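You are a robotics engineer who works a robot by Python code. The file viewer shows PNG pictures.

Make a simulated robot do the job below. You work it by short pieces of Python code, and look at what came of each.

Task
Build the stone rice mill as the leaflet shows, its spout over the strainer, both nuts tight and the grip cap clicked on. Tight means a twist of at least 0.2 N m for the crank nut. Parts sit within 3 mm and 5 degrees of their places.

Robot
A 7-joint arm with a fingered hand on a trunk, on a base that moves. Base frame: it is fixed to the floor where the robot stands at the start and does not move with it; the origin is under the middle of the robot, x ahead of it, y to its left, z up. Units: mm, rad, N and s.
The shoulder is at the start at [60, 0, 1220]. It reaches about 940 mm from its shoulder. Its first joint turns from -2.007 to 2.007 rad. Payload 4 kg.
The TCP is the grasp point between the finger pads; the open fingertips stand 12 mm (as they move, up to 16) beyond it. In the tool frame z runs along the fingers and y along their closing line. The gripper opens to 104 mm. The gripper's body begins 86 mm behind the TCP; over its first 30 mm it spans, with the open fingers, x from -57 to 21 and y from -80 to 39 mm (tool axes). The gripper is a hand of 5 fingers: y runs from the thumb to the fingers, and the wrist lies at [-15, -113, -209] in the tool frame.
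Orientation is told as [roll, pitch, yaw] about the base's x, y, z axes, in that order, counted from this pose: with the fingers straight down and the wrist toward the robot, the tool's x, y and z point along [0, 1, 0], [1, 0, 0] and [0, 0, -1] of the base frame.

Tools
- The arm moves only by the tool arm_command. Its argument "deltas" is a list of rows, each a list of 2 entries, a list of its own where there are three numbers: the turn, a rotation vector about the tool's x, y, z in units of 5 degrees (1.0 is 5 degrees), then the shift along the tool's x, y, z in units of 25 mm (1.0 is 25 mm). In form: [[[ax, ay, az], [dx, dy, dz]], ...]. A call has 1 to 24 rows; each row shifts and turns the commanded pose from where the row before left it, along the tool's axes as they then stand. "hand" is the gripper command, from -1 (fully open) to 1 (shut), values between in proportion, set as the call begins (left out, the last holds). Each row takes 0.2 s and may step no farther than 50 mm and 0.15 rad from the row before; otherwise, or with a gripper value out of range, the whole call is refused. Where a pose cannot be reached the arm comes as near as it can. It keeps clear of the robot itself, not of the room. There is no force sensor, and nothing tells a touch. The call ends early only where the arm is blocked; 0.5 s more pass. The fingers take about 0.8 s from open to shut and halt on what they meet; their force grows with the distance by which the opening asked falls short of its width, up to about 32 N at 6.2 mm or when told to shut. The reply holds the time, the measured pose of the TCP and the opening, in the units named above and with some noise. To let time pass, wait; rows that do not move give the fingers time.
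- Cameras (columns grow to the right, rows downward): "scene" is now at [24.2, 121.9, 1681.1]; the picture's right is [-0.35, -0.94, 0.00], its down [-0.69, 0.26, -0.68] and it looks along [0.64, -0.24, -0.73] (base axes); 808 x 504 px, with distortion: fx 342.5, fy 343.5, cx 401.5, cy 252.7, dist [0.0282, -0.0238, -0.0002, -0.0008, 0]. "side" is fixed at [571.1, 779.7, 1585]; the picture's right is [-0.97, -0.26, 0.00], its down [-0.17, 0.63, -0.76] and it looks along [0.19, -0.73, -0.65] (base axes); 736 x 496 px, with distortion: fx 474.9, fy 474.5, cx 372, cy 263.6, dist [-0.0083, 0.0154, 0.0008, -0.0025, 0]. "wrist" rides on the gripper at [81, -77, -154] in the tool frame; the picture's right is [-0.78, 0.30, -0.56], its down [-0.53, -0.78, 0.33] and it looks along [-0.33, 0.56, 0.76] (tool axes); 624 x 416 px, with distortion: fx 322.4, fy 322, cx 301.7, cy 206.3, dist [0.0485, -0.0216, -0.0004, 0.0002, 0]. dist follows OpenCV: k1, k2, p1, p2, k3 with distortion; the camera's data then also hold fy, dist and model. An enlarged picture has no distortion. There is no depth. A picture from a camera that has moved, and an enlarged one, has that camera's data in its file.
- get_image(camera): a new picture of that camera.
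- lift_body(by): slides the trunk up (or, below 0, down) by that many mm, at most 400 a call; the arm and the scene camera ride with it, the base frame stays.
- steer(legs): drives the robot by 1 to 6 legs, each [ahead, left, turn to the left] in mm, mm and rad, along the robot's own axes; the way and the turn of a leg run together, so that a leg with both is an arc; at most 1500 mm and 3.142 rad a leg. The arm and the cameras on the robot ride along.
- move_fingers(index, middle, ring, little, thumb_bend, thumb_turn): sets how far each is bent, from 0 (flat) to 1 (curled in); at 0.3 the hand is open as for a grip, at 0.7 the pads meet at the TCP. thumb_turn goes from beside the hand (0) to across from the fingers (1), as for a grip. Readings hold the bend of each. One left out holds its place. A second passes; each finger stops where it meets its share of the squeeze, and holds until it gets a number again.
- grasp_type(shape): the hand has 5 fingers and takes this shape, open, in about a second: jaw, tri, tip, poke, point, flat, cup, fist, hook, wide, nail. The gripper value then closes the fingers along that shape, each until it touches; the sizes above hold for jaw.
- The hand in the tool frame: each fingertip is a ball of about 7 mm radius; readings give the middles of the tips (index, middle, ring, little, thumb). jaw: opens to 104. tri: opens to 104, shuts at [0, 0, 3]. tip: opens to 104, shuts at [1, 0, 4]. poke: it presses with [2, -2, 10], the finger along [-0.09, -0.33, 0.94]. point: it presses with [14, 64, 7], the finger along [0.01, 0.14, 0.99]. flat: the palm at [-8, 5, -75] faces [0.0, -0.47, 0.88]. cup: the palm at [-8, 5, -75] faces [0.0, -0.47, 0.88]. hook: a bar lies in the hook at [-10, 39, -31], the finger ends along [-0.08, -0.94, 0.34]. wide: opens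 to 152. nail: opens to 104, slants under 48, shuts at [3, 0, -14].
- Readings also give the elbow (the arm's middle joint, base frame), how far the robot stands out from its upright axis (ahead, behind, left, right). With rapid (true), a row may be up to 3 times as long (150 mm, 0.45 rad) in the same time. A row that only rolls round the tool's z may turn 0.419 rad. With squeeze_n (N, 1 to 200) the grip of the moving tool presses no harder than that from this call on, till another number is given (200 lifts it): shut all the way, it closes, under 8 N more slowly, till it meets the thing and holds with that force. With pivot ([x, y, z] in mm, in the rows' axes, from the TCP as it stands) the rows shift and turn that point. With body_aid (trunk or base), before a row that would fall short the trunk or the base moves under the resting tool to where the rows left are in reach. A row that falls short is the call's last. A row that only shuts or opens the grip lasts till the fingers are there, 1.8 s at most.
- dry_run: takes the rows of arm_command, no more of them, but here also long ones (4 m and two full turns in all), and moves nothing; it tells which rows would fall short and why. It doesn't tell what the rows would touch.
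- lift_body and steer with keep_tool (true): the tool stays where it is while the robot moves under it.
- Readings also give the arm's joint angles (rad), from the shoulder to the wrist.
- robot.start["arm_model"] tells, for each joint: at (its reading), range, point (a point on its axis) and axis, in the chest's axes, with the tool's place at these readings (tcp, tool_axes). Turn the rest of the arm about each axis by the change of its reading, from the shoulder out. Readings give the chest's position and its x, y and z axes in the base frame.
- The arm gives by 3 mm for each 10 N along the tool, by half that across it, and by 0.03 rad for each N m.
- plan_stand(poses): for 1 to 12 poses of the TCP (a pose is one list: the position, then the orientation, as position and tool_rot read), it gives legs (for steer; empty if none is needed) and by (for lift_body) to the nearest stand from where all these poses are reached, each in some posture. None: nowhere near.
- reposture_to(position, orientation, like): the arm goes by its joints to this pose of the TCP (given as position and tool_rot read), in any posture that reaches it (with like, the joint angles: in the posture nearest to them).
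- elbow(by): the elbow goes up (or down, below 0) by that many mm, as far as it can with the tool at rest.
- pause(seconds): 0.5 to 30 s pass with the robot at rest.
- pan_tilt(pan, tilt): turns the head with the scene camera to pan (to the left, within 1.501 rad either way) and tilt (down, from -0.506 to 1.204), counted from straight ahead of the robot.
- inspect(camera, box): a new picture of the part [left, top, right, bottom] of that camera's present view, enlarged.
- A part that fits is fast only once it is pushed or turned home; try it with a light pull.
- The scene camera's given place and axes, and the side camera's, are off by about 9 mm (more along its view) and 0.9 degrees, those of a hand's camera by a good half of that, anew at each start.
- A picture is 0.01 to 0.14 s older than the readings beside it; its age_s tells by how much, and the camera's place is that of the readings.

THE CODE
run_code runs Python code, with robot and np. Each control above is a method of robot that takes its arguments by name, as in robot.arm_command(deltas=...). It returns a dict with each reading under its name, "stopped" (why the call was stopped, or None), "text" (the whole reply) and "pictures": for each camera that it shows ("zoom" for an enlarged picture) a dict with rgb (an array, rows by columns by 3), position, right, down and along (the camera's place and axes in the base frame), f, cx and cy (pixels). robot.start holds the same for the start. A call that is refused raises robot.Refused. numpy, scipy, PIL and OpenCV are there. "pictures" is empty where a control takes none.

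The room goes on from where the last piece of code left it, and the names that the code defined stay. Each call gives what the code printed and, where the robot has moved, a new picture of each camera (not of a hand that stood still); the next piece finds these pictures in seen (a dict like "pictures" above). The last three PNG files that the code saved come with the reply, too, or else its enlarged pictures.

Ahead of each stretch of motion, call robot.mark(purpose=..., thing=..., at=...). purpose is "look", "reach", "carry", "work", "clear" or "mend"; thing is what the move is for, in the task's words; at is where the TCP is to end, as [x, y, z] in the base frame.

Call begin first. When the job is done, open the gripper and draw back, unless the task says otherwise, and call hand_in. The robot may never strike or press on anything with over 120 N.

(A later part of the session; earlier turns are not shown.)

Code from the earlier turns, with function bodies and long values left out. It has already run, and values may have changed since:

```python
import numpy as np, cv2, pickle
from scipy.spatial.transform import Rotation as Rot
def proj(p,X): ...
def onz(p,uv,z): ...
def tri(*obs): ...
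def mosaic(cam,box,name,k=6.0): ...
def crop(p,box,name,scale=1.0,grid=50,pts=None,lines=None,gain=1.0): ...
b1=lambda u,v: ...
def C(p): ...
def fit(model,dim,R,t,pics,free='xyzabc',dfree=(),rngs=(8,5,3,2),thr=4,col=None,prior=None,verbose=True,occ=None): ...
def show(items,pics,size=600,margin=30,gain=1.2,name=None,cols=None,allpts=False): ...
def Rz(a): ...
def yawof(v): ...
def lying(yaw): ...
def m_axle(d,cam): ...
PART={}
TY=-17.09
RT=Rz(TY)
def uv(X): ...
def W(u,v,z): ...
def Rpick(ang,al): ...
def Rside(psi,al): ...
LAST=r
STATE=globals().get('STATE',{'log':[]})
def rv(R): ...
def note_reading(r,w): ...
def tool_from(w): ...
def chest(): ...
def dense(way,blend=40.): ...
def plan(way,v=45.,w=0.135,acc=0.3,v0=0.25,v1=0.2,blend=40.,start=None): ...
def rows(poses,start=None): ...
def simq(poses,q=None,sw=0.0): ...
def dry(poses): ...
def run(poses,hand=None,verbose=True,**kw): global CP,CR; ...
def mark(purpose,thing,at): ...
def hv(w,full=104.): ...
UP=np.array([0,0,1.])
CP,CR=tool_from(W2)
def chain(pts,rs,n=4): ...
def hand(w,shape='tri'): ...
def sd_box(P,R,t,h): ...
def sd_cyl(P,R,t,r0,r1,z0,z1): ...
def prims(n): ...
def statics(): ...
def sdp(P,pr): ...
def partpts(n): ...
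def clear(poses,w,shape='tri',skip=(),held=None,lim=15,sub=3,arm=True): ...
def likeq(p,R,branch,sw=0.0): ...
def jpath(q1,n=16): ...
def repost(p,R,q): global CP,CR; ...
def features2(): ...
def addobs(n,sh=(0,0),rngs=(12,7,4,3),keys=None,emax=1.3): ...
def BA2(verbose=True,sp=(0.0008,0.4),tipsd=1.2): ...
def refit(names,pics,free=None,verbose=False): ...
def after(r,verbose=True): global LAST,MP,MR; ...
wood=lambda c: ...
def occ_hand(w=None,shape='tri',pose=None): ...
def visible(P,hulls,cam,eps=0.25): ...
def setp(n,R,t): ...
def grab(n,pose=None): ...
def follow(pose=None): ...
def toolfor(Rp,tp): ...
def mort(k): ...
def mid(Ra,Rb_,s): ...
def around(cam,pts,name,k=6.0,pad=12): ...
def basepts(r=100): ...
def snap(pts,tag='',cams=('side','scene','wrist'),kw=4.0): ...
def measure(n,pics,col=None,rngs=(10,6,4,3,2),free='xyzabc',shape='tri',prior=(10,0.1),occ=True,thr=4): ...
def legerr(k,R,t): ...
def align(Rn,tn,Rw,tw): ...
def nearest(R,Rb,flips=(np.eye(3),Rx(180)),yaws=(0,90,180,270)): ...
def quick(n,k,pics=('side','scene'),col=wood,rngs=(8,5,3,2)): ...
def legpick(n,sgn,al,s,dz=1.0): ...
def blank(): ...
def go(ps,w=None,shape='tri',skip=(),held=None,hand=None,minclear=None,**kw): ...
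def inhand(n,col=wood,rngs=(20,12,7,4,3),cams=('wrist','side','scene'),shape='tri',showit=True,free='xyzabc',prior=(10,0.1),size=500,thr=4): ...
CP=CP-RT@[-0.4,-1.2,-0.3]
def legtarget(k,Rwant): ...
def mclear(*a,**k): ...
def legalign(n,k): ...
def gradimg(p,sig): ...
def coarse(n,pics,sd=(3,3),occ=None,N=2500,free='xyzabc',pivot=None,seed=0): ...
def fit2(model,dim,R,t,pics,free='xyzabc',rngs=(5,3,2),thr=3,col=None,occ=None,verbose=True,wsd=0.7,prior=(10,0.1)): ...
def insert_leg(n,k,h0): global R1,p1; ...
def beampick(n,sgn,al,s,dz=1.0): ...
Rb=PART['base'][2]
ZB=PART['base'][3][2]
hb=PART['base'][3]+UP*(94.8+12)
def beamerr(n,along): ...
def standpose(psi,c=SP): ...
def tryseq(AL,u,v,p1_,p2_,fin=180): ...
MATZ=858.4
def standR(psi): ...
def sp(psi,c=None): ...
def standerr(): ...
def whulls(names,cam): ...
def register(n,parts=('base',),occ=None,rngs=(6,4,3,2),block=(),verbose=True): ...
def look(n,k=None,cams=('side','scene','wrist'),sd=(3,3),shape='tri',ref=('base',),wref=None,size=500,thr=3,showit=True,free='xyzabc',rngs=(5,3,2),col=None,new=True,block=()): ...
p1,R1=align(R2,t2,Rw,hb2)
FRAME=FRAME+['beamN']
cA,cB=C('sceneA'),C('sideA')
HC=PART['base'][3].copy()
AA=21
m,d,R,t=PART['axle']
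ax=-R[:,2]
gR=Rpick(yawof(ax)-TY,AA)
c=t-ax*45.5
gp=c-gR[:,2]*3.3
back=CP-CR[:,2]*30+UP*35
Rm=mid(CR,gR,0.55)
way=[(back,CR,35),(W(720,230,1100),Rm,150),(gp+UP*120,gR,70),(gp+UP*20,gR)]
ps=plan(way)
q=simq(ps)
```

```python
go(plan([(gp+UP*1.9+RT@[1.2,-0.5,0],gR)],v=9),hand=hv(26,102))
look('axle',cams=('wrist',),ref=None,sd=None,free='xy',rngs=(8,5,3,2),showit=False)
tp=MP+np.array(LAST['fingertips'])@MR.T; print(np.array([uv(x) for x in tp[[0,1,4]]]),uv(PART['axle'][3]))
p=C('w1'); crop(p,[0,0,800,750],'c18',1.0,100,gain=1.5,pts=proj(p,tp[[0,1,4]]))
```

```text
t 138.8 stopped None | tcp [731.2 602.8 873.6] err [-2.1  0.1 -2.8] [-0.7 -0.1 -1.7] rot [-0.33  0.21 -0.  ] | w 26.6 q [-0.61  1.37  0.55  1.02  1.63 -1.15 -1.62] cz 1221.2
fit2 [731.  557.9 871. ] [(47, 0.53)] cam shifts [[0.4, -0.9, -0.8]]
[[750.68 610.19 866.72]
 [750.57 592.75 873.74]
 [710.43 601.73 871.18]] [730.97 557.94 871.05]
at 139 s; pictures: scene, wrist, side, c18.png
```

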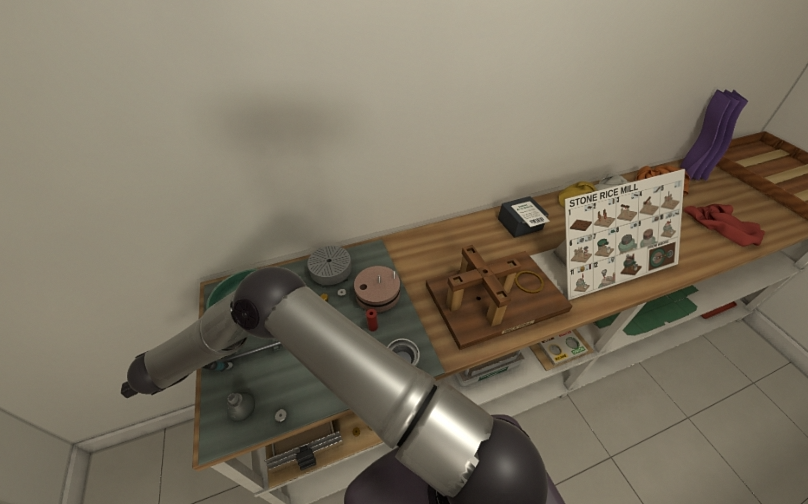

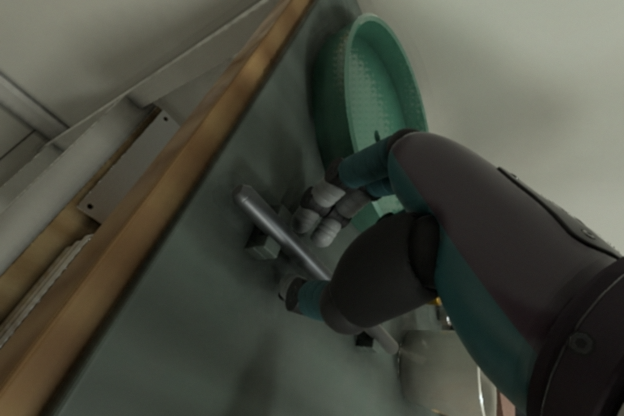

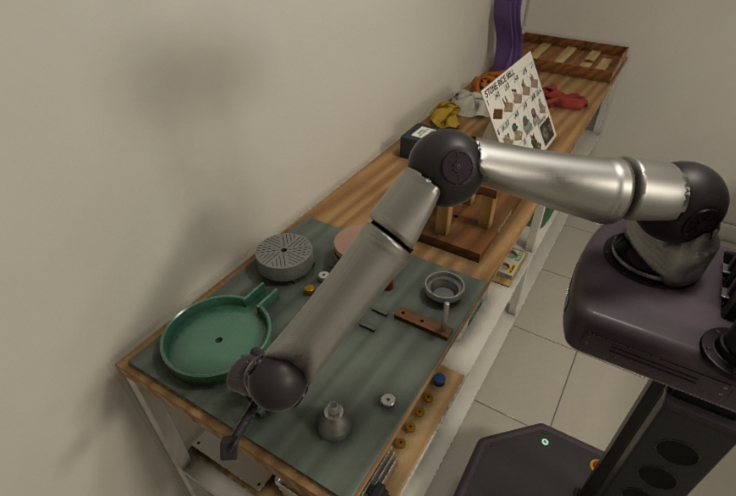

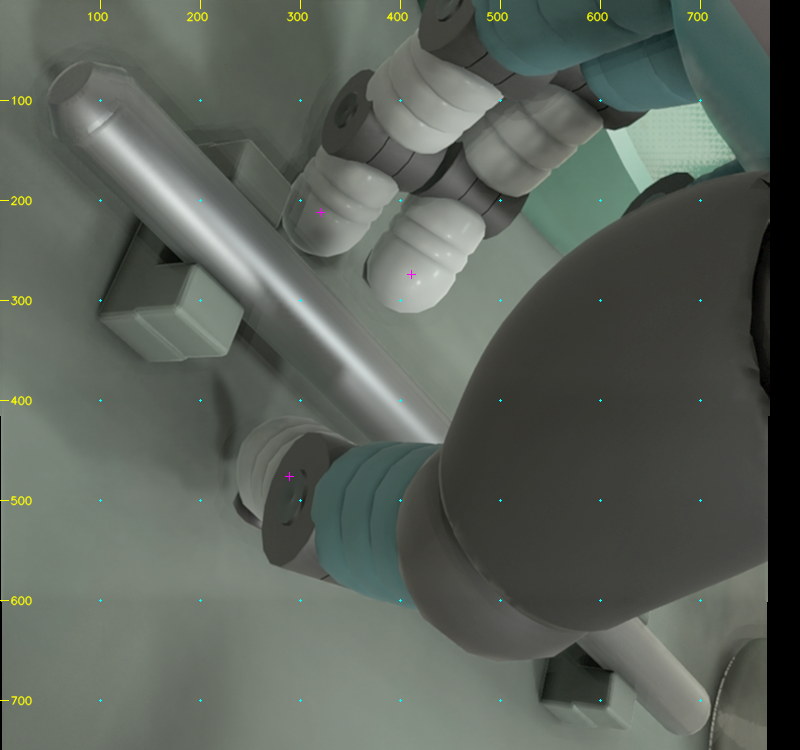

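```python
run([(CP,CR)],hand=1.0,squeeze_n=22); print(LAST['fingertips']); STATE['held']='axle'
setp('axle',PART['axle'][2],W(732,556.7,871.3))
look('axle',cams=('wrist',),ref=None,sd=None,free='xy',rngs=(10,6,3,2),size=700)
m,d,R,t=PART['axle']; ax=-R[:,2]; B0=t+ax*104; hx=np.cross(UP,ax)  # turn about hx takes ax downward
print(uv(B0),uv(Rot.from_rotvec(hx*0.5).apply(ax)))
def piv(th):
    D=Rot.from_rotvec(hx*np.radians(th)).as_matrix(); s,c_=np.sin(np.radians(th)),np.cos(np.radians(th))
    bz=max(B0[2]-28*s,MATZ+4.2*c_+0.3); B=np.r_[B0[:2],bz]
    return B+D@(CP-B0),D@CR
grab('axle'); Rh,th=STATE['T']
Rw=min([Rz(a) for a in range(0,360,2)],key=lambda Rp:np.linalg.norm(rv(Rp@Rh.T@Rside(35,AA).T)))
ip,iR=toolfor(Rw,np.r_[HC[:2],997.3+104]); print(uv(ip),np.degrees(rv(iR@Rside(35,AA).T)))
pe,Re=piv(50)
way=[(*piv(a),6) for a in(5,11,20,30,40)]+[(pe,Re,25),(W(720,440,1130),mid(Re,iR,0.45),110),(ip+UP*70+RT@[0,60,0],mid(Re,iR,0.97),60),(ip+UP*35,iR,15),(ip+UP*12,iR)]
ps=plan(way,v=45,w=0.14); q=simq(ps); print(len(ps),q[::3]); clear(ps,10,held=('axle',(MP,MR)),lim=25); print(dry(ps)[:100])
```

```text
t 140.7 stopped None | tcp [731.3 602.7 873.4] err [-2.   0.  -2.9] [-0.6 -0.2 -2. ] rot [-0.38  0.21  0.03] | w 5.9 q [-0.61  1.37  0.55  1.02  1.63 -1.15 -1.62] cz 1221.2
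[[9.4, 8.0, 4.3], [-9.4, 9.4, 3.7], [-24.9, -7.3, -62.2], [-36.2, -6.9, -68.0], [-0.3, -11.2, 2.4]]
fit2 [731.3 557.7 871.3] [(48, 0.5)] cam shifts [[0.4, -0.8, -0.7]]
[731.31 453.71 871.3 ] [ 0.   -0.88 -0.48]
[ 672.11  -76.73 1146.32] [-0.34  0.29  0.3 ]
25 [[-0.86  1.25  0.    1.09  2.15 -0.83 -1.67]
 [-0.75  1.01  0.    1.44  1.93 -0.43 -1.3 ]
 [-0.56  0.84  0.    1.74  0.14 -0.22  0.58]
 [-0.46  0.55  0.    2.06  0.13 -0.44  0.82]
 [-0.24  0.3   0.    2.3   0.01 -0.56  1.03]
 [ 0.17  0.2  -0.    2.4  -0.47 -0.67  1.38]
 [ 0.6   0.21 -0.    2.35 -0.91 -0.8   1.7 ]
 [ 0.91  0.33 -0.    2.17 -1.16 -0.91  1.93]
 [ 1.01  0.55 -0.    2.05 -1.15 -1.    1.85]]
clear: mat/HELD 0.7@4, cup/HELD 7.0@9, table/HELD 7.5@4, mat/index 11.9@0, beamN/HELD 12.1@24, mat/thumb 14.2@0, beamF/HELD 15.8@24, mat/middle 16.5@0, table/index 18.7@0, table/thumb 21.0@0, table/middle 23.3@0 of 25
every row is in reach
fingertips at the last pose, as now bent (base frame): [[629.0, -276.0, 1166.0
at 141 s; pictures: scene, wrist, side, c531809.png
```

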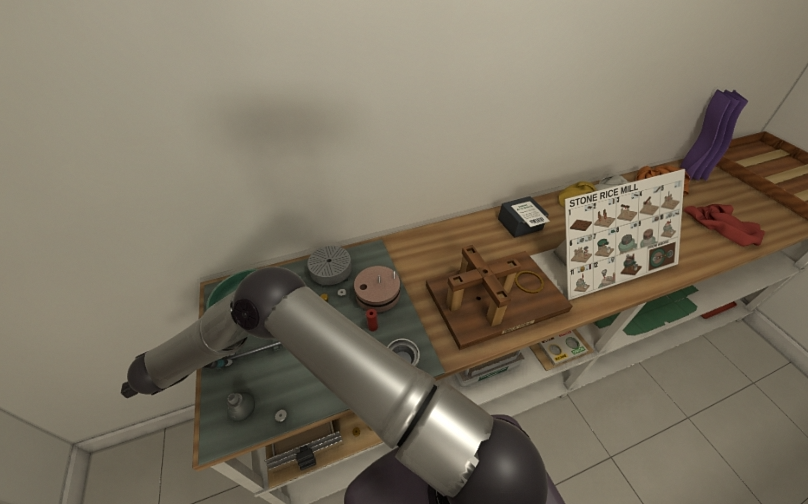

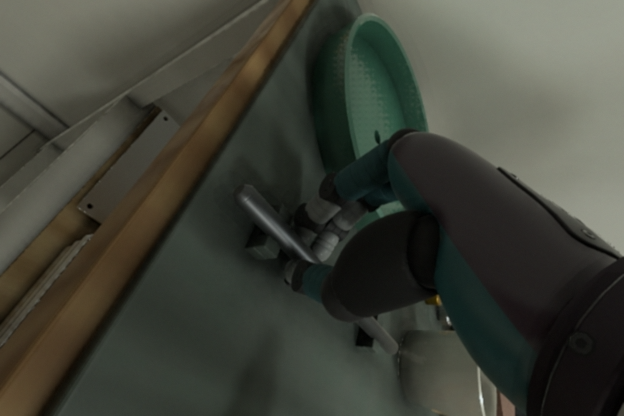

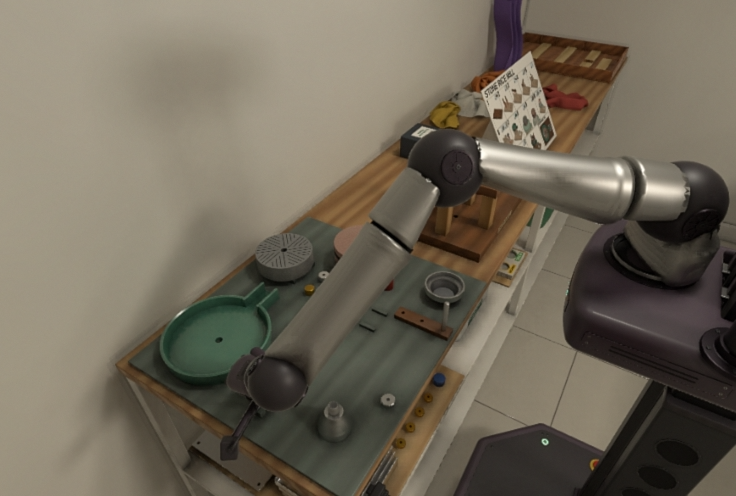

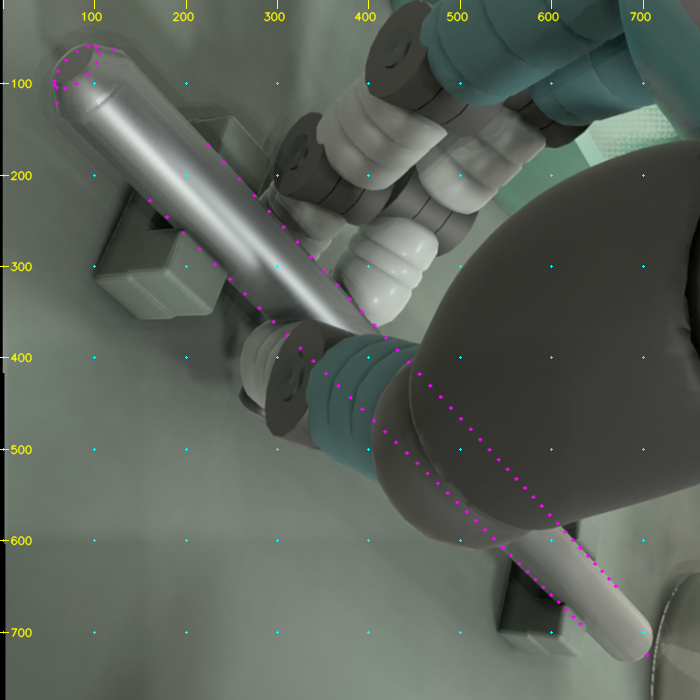

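```python
ps=plan([(*piv(a),6) for a in(5,11,20,30,40,50,60)],v=30,w=0.14); print(len(ps)); clear(ps,10,held=('axle',(MP,MR)),lim=20)
mark('carry','axle',ip); go(ps); follow(); print(LAST['fingertips'])
def axerr():
    m,d,R,t=PART['axle']; a=R[:,2]*np.sign(R[2,2]); at=lambda z:t+a*(z-t[2])/a[2]; tip=t-a*104
    print('   tip',uv(tip-HC).round(1),'z',round(tip[2],1),'| at beam top',uv(at(997.3)-HC)[:2].round(1),'at base',uv(at(HC[2])-HC)[:2].round(1),'lean',np.degrees(uv(a)[:2]).round(2),'| in tool: dir',(MR.T@a).round(3),'centre',(MR.T@(t-MP)).round(1))
look('axle',ref=None,sd=(2,3),size=600); axerr()
```

```text
10
clear: mat/HELD 0.4@7, table/HELD 7.2@7, mat/index 11.7@0, mat/thumb 14.0@0, mat/middle 16.3@0, table/index 18.5@0 of 10
t 143.3 stopped None | tcp [730.7 522.6 989.5] err [-2.7 -1.2 -2.9] [-1.3 -2.  -2.9] rot [-0.46  0.12  0.03] | w 6.0 q [ 0.26  1.11  0.9   1.85  0.47 -0.47 -0.35] cz 1220.2
[[9.4, 8.0, 4.3], [-9.4, 9.4, 3.7], [-25.4, -5.4, -65.1], [-37.0, -5.5, -69.8], [-0.3, -11.2, 2.4]]
coarse [ 0.4 -2.7  0.1] [-0.4  0.8  2. ] score 1.312
fit2 [731.1 499.7 950.4] [(74, 0.32), (91, 0.3), (23, 0.47)] cam shifts [[4.1, -4.1, -6.3], [1.8, 0.5, -2.6], [-0.7, 0.5, 1.3]]
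   tip [ 57.9 522.4 -17.8] z 860.7 | at beam top [ 56.9 602.7] at base [ 57.8 532.9] lean [-0.37 29.03] | in tool: dir [ 0.93 -0.   -0.36] centre [-42.4   0.3  16.3]
at 143 s; pictures: scene, wrist, side, c532179.png
```

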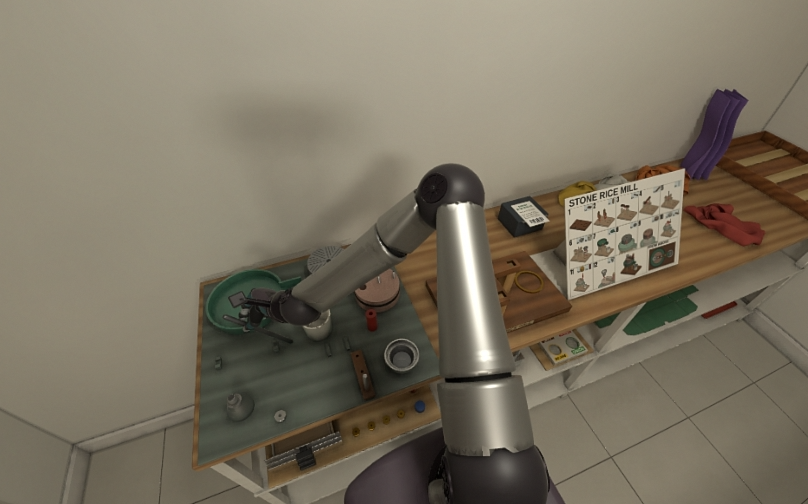

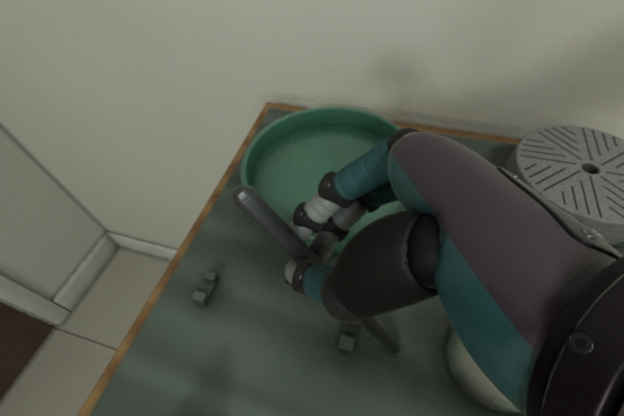

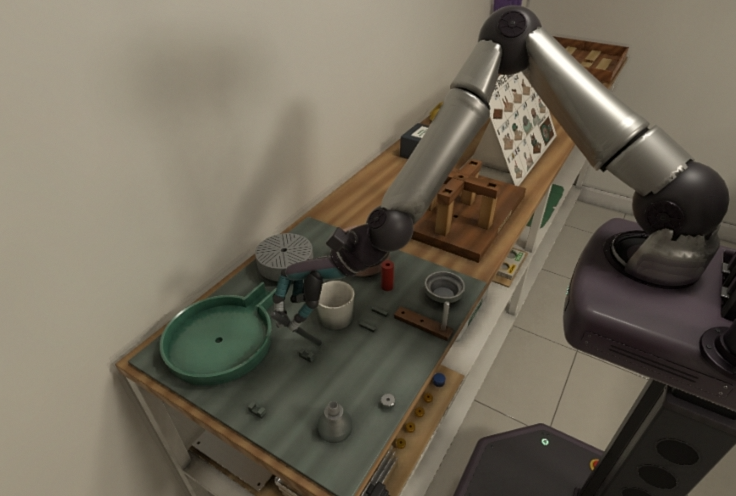

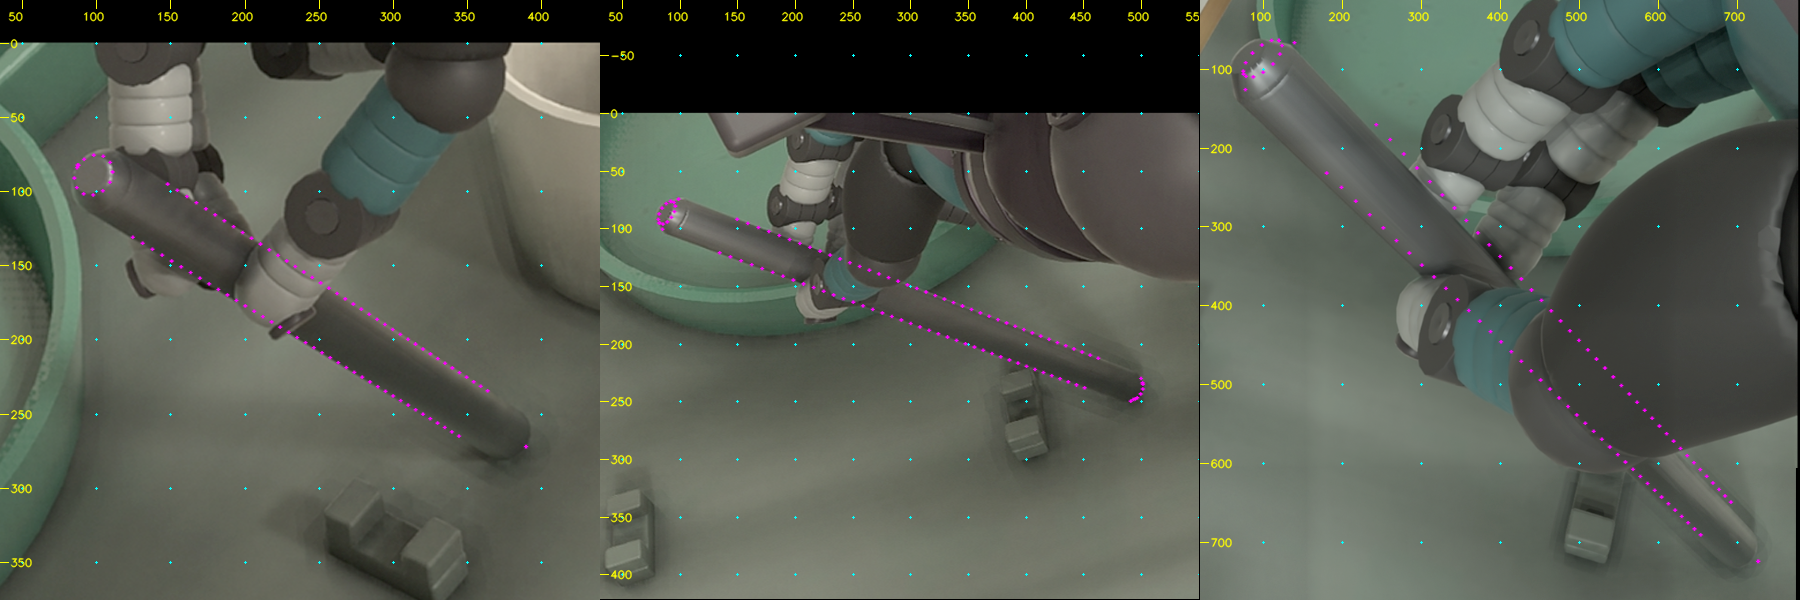

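```python
grab('axle'); Rh,th=STATE['T']
Rw=min([Rz(a) for a in np.arange(0,360,1)],key=lambda Rp:np.linalg.norm(rv(Rp@Rh.T@Rside(35,AA).T)))
ip,iR=toolfor(Rw,np.r_[HC[:2],997.3+104]); print(uv(ip))
way=[(CP+UP*60+RT@[0,-15,0],mid(CR,iR,0.12),40),(W(720,430,1160),mid(CR,iR,0.5),110),(ip+UP*60+RT@[0,50,0],mid(CR,iR,0.98),50),(ip+UP*30,iR,15),(ip+UP*10,iR)]
ps=plan(way,v=45,w=0.14); print(len(ps)); clear(ps,10,held=('axle',(MP,MR)),lim=30)
assert mclear(ps[2:-2],10,held=('axle',(MP,MR)))>15
print(dry(ps[::2]+[(ip-UP*60,iR),(ip-UP*125,iR)])[:80]); go(ps); follow(); print(LAST['fingertips'])
look('axle',sd=(2,1.5),ref=FRAME,size=600); axerr()
```

```text
[ 673.72  -75.32 1146.67]
18
clear: beamN/HELD 10.1@17, beamF/HELD 14.3@17, mat/HELD 18.5@0, cup/HELD 18.7@2, table/HELD 25.3@0 of 18
every row is in reach
fingertips at the last pose, as now bent (base frame): [[6
t 149.0 stopped None | tcp [ 672.8  -76.1 1157.2] err [-0.9 -0.7  0.5] [-0.4 -0.6  0. ] rot [ 0.03  0.06 -0.23] | w 0.1 q [ 1.92  1.02  1.19  2.07 -1.13 -0.27  1.29] cz 1219.6
[[10.3, -2.3, 1.9], [-11.1, -5.2, -2.5], [-25.4, -5.4, -65.1], [-37.0, -5.5, -69.8], [-0.6, 9.4, -4.0]]
coarse [-4.8  5.2 -1.4] [2.2 1.8 0.6] score 0.408
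fit2 [ 668.3  -71.2 1110.3] [(26, 0.49), (33, 0.37), (25, 0.19)] cam shifts [[-0.9, 2.5, 1.1], [-3.0, 2.6, 3.8], [-0.2, -0.2, 0.2]]
   tip [ -9.7   8.6 128. ] z 1006.5 | at beam top [-10.   9.] at base [-14.8  14. ] lean [ 2.28 -2.41] | in tool: dir [ 0.94  0.05 -0.35] centre [-44.2  -6.3  16. ]
at 149 s; pictures: scene, wrist, side, c532676.png
```

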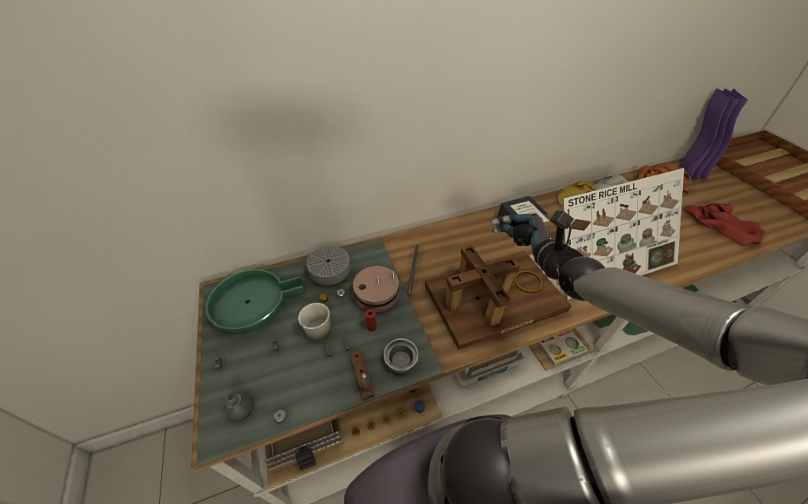

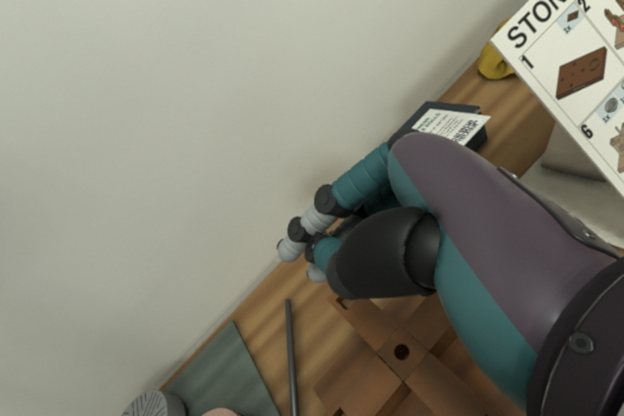

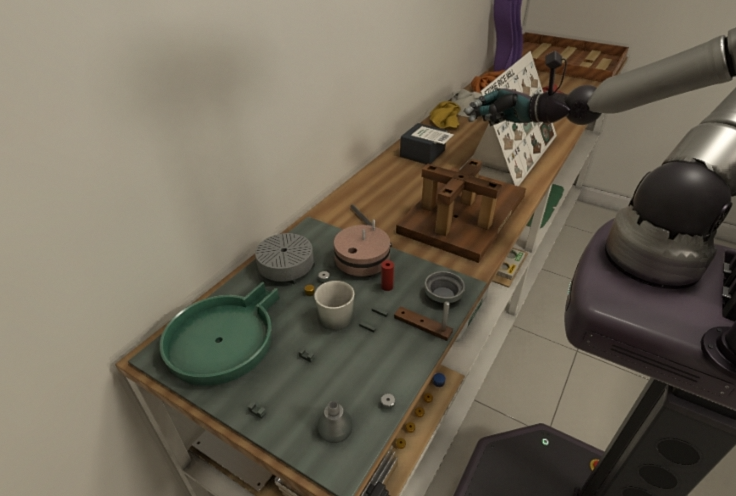

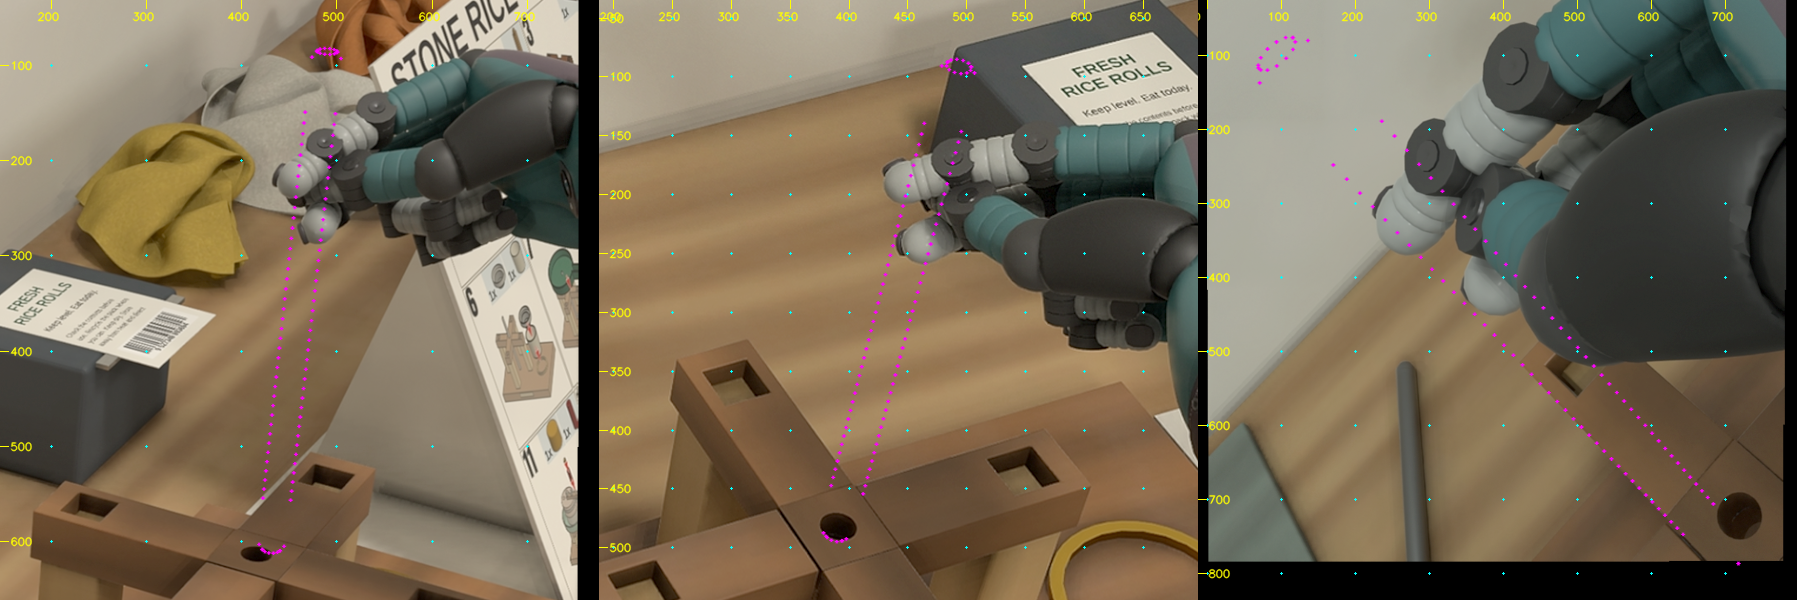

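```python
STATE['held']=None
SG=mosaic('scene',[190,225,575,470],'sceneG'); BG=mosaic('side',[150,150,540,450],'sideG')
register('sceneG',['base','leg_far','leg_left','beamF','beamN']); register('sideG',['base'],block=FRAME[1:])
cs,cb=C('sceneG'),C('sideG')
crop(cs,[1050,50,1750,620],'c19',1.6,50,gain=1.3); crop(cb,[1050,200,1750,700],'c20',1.4,50,gain=1.3)
for n in PART:
    if n=='axle': continue
    m,d,R,t=PART[n]; d_,R2,t2=fit(m,d,R,t,[cs,cb],'xyc' if n[:3] in('leg','bea','bas','cra','ust') else 'xy',rngs=(6,4,3,2),verbose=False); print(n,uv(t2-t)[:2].round(1),round(np.degrees(rv(R2@R.T)[2]),1),end=' | ')
```

```text
reg sceneG shift [-0.   0.1  0.6] [ 0.   -0.01  0.04] n 584 med 0.45
reg sideG shift [ 0.2 -0.2  0.3] [-0.   -0.01 -0.  ] n 125 med 0.4
beamN [-0.2 -0.1] 0.1 | beamF [ 0.3 -0.4] 0.2 | lstone [ 0.2 -0. ] 0.0 | ustone [0. 0.] -0.1 | cup [0.2 0.1] 0.0 | strainer [0.3 0.3] 0.0 | basin [0.5 0.4] -0.1 | crank [0.1 0. ] -0.1 | grip [0.1 0.1] 0.0 | nutA [0.3 0. ] 0.0 | nutB [0.3 0.6] 0.0 | cap [ 0.2 -0.1] 0.0 | funnel [0.3 0.2] 0.0 | base [-0.1  0.2] -0.0 | leg_near [ 0.7 -0.4] -2.5 | leg_mid [ 0.6 -0.6] 1.3 | leg_left [-0.2 -0.1] 0.4 | leg_far [0.1 0. ] -2.7 |
at 149 s; pictures: c19.png, c20.png
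```

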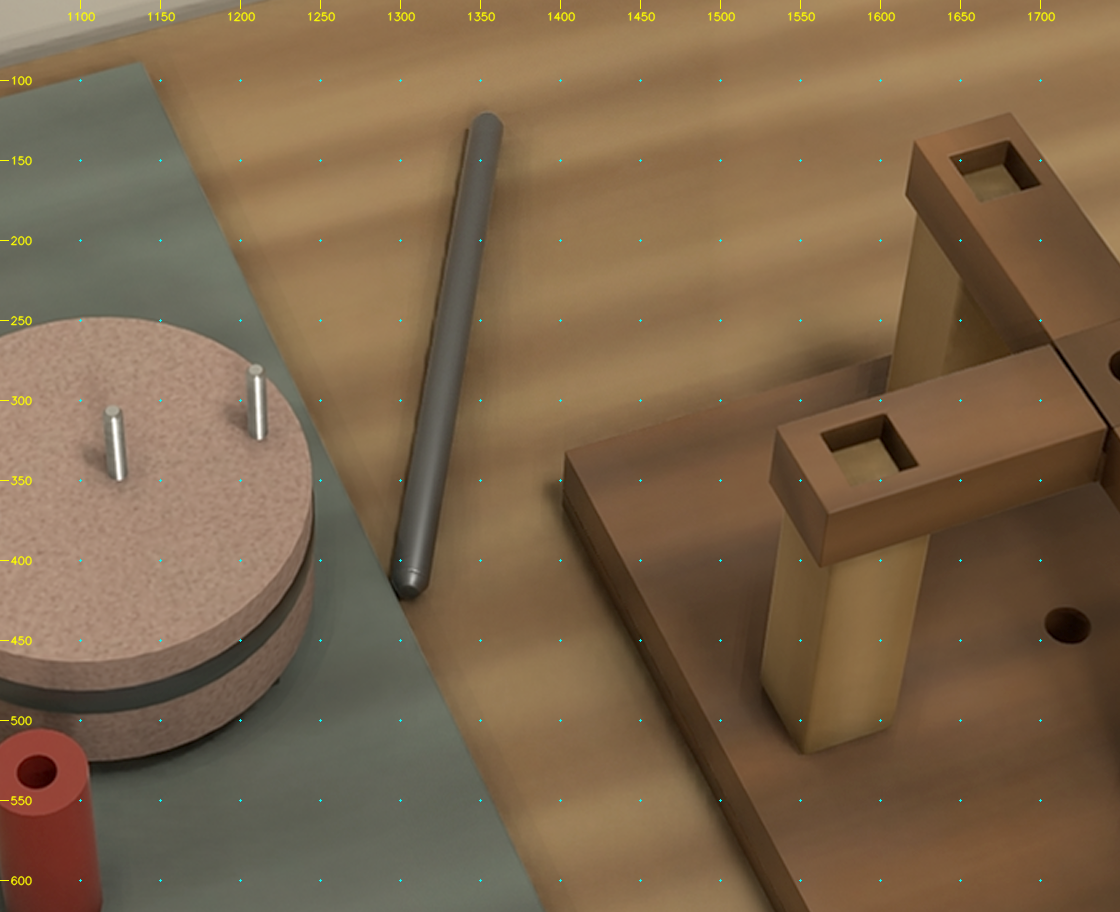

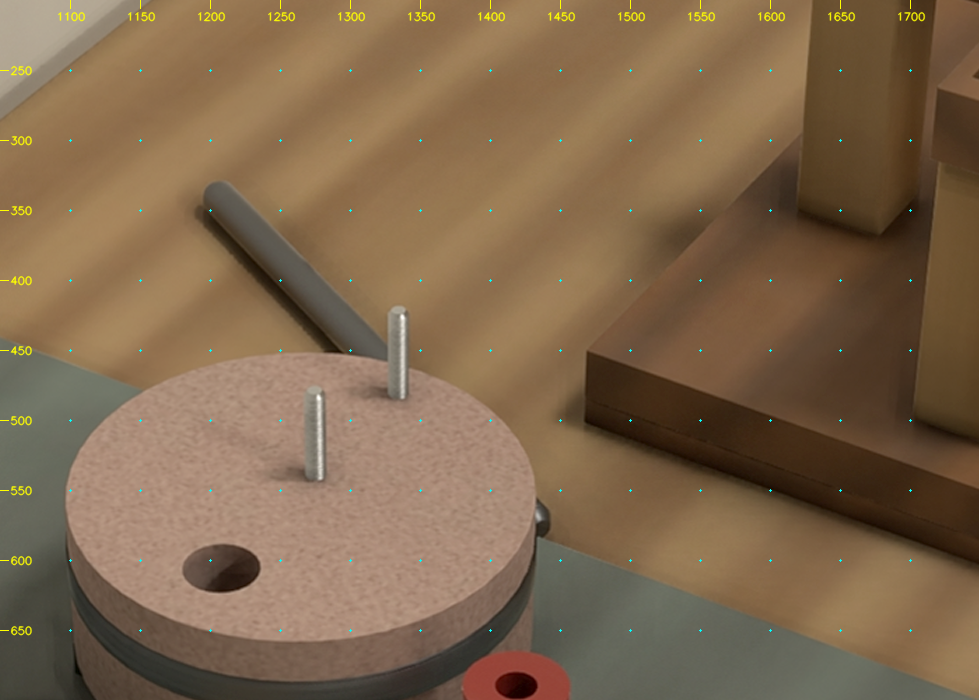

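```python
a=onz(cs,(1354,124),857.6); b=onz(cs,(1305,417),857.6); print(uv(a),uv(b),np.linalg.norm(a-b), tri((cs,(1354,125)),(cb,(1205,337))))
dA=PART['axle'][1]; dA.update(L=208.4,r=5.9)
d_,R2,t2=fit(m_axle,dA,lying(yawof(a-b)),(a+b)/2,[cs,cb],'xyzc',rngs=(5,3,2)); setp('axle',R2,t2); print(uv(t2),yawof(R2[:,2])-TY, 'table z from base',ZB-27.1)
show([PART['axle']],[cs,cb],600,name='c21')
TABZ=851.4
ax=-R2[:,2]; ax[2]=0; ax/=np.linalg.norm(ax)        # toward the near end = later the lower end
gR=np.c_[ax,np.cross(-UP,ax),-UP]; c=t2-ax*(104.2-38); c[2]=TABZ+7; gp=c+UP*3.6; print(uv(gp),yawof(gR[:,1])-TY,likeq(gp,gR,1))
B0=t2+ax*104.2; hx=np.cross(UP,ax)
def piv(th,P=None,R=None):
    P=gp if P is None else P; R=gR if R is None else R
    D=Rot.from_rotvec(hx*np.radians(th)).as_matrix(); c_=np.cos(np.radians(th)); s=np.sin(np.radians(th))
    B=np.r_[B0[:2],TABZ+max(6*c_-3*s,4*c_)]; return B+D@(P-B0),D@R
def Rside2(psi): f=Rz(TY+psi)@[1,0,0]; return np.c_[-UP,np.cross(f,-UP),f]
clear([(gp+UP*50,gR),(gp,gR)],26,skip=['axle'],lim=20); clear([piv(x) for x in range(0,91,10)],10,held=('axle',(gp,gR)),lim=30)
for psi in(-33,-50,-70,-90):
    iR=Rside2(psi); ip=np.r_[HC[:2],997.3+170]-iR[:,2]*3.6
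    seq=[(W(760,-30,1150),mid(CR,gR,0.5)),(gp+UP*130,gR),(gp,gR)]+[piv(x) for x in(20,40,60,80)]+[(piv(80)[0]+UP*130,piv(90)[1]),(ip+UP*25,iR),(ip-UP*70,iR),(ip-UP*139,iR)]
    print(psi,likeq(ip,iR,1),likeq(ip,iR,-1)[4:],robot.dry_run(deltas=rows(seq))['text'].split('\n')[0][:140]); clear([(ip,iR),(ip-UP*139,iR)],10,skip=['axle'],sub=6,lim=25)
```

```text
[952.61  -1.   857.6 ] [770.54  98.46 857.6 ] 207.4592217382533 (array([ 908.58, -279.58,  858.61]), array([0.2, 0.2]))
fit t [ 837.58 -206.63  856.56] n,med [(105, 0.17), (81, 0.39)] {}
[861.32  48.63 856.56] -28.759141423903596 table z from base 851.3985440986298
Traceback (most recent call last):
  File "code85", line 8, in <module>
    gR=np.c_[ax,np.cross(-UP,ax),-UP]; c=t2-ax*(104.2-38); c[2]=TABZ+7; gp=c+UP*3.6; print(uv(gp),yawof(gR[:,1])-TY,likeq(gp,gR,1))
                                                                                                                    ~~~~~^^^^^^^^^
  File "code23", line 3, in likeq
    o,Rc=chest(); s=aik(Rc.T@(p-o),Rc.T@R,sw)[:2]; return [q for q in s if np.sign(q[5])==branch][0]
                                                          ~~~~~~~~~~~~~~~~~~~~~~~~~~~~~~~~~~~~~~~^^^
IndexError: list index out of range
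at 149 s; pictures: c21.png
```

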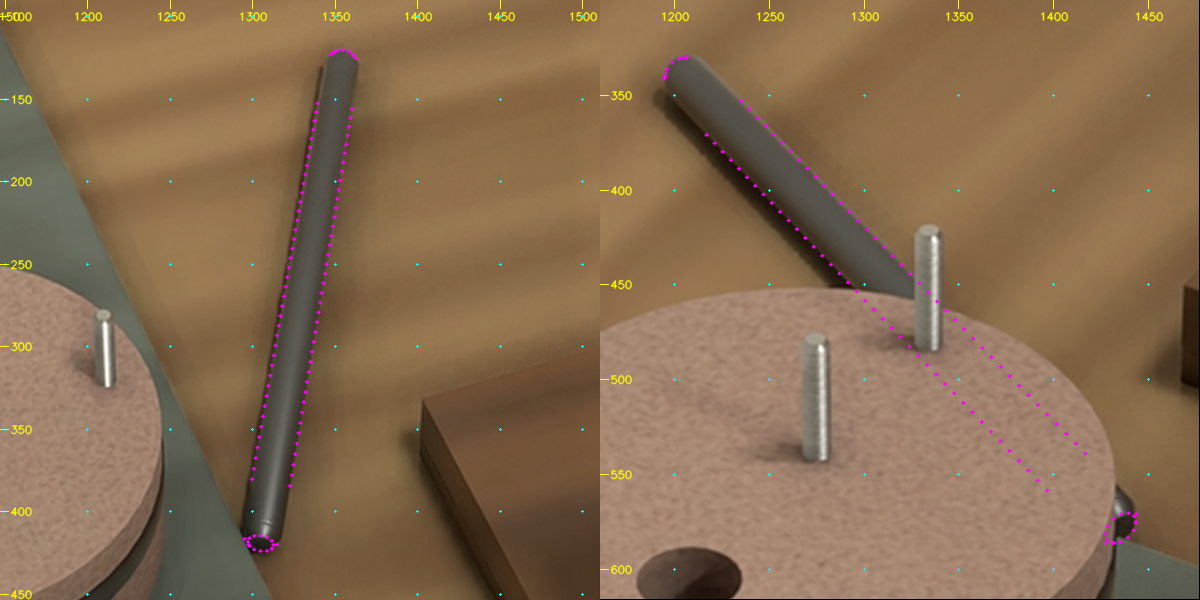

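```python
ax=-R2[:,2]; ax[2]=0; ax/=np.linalg.norm(ax)        # toward the near end = later the lower end
gR=np.c_[ax,np.cross(-UP,ax),-UP]; c=t2-ax*(104.2-40); c[2]=TABZ+7; gp=c+UP*3.6; print(uv(gp),yawof(gR[:,1])-TY)
B0=t2+ax*104.2; hx=np.cross(UP,ax)
def piv(th,P=None,R=None):
    P=gp if P is None else P; R=gR if R is None else R
    D=Rot.from_rotvec(hx*np.radians(th)).as_matrix(); c_=np.cos(np.radians(th)); s=np.sin(np.radians(th))
    B=np.r_[B0[:2],TABZ+max(6*c_-3*s,4*c_)]; return B+D@(P-B0),D@R
def Rside2(psi): f=Rz(TY+psi)@[1,0,0]; return np.c_[-UP,np.cross(f,-UP),f]
SHV=RT@[0,110,0]
clear([(gp+UP*50,gR),(gp,gR)],26,skip=['axle'],lim=20); clear([piv(x) for x in range(0,91,10)],10,held=('axle',(gp,gR)),lim=30)
for psi in(-29,-50,-70,-90):
    iR=Rside2(psi); ip=np.r_[HC[:2],997.3+168]-iR[:,2]*3.6
    seq=[(gp+UP*150,gR),(gp,gR)]+[piv(x) for x in(20,40,60,80)]+[(piv(80)[0]+UP*150,piv(90)[1]),(ip+UP*25,iR),(ip-UP*70,iR),(ip-UP*139,iR)]
    seq=[(p+SHV,R) for p,R in seq]
    print(psi,likeq(ip+SHV,iR,1),likeq(ip+SHV,iR,-1)[4:],robot.dry_run(deltas=rows(seq))['text'].split('\n')[0][:140]); clear([(ip,iR),(ip-UP*139,iR)],10,skip=['axle'],sub=6,lim=25)
for x in(0,30,60,90): p,R=piv(x); print(x,likeq(p+SHV,R,1),likeq(p+SHV,R,-1)[4:])
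```

```text
[917.6   17.74 862.  ] 61.2408585760964
clear: table/middle -0.6@1, table/thumb 0.0@1, table/index 0.4@1 of 2
clear: mat/HELD -3.2@7, table/HELD -1.4@4, table/middle 0.2@0, table/thumb 0.8@0, table/index 1.2@0, beamF/camera 22.1@5, ustone/HELD 23.1@9 of 10
-29 [ 0.72  0.52 -0.    2.41  2.29  1.43  1.73] [-0.86 -1.43 -1.42] every row is in reach
clear: beamF/index 10.9@1, beamN/index 12.6@1, beamN/thumb 14.2@1, beamN/palm 15.6@1, beamF/thumb 21.6@1, leg_far/thumb 23.5@1 of 2
-50 [ 0.36  0.5  -0.    2.5   3.02  1.43  1.59] [-0.12 -1.43 -1.55] every row is in reach
clear: beamF/index 9.6@1, beamN/index 12.6@1, beamN/thumb 17.8@1, beamF/palm 18.2@1, leg_left/index 19.8@1, beamF/thumb 22.5@1 of 2
-70 [ 0.03  0.53  0.    2.4  -2.57  1.39  1.46] [ 0.57 -1.39 -1.69] every row is in reach
clear: beamF/palm 6.4@1, beamF/index 8.3@1, beamN/index 12.4@1, leg_left/palm 14.7@1, leg_left/index 16.4@1, beamN/thumb 19.2@1, beamF/thumb 21.2@1 of 2
-90 [-0.14  0.6   0.    2.19 -2.04  1.41  1.25] [ 1.1  -1.41 -1.89] every row is in reach
clear: beamF/palm 5.1@1, beamF/index 11.0@1, beamN/index 12.0@1, leg_left/palm 14.8@1, beamF/thumb 16.9@1, beamN/thumb 20.0@1, leg_left/index 21.2@1 of 2
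0 [ 0.29  1.51 -0.    0.56  0.74  1.04 -1.72] [-2.4  -1.04  1.42]
30 [ 0.23  1.03 -0.    1.4   1.5   0.48 -2.79] [-1.64 -0.48  0.35]
60 [ 0.13  0.86 -0.    1.91  2.73  0.82  2.06] [-0.41 -0.82 -1.08]
90 [-0.03  1.08  0.    2.13  3.05  1.65  1.56] [-0.1  -1.65 -1.58]
at 149 s; pictures: scene, wrist, side
```

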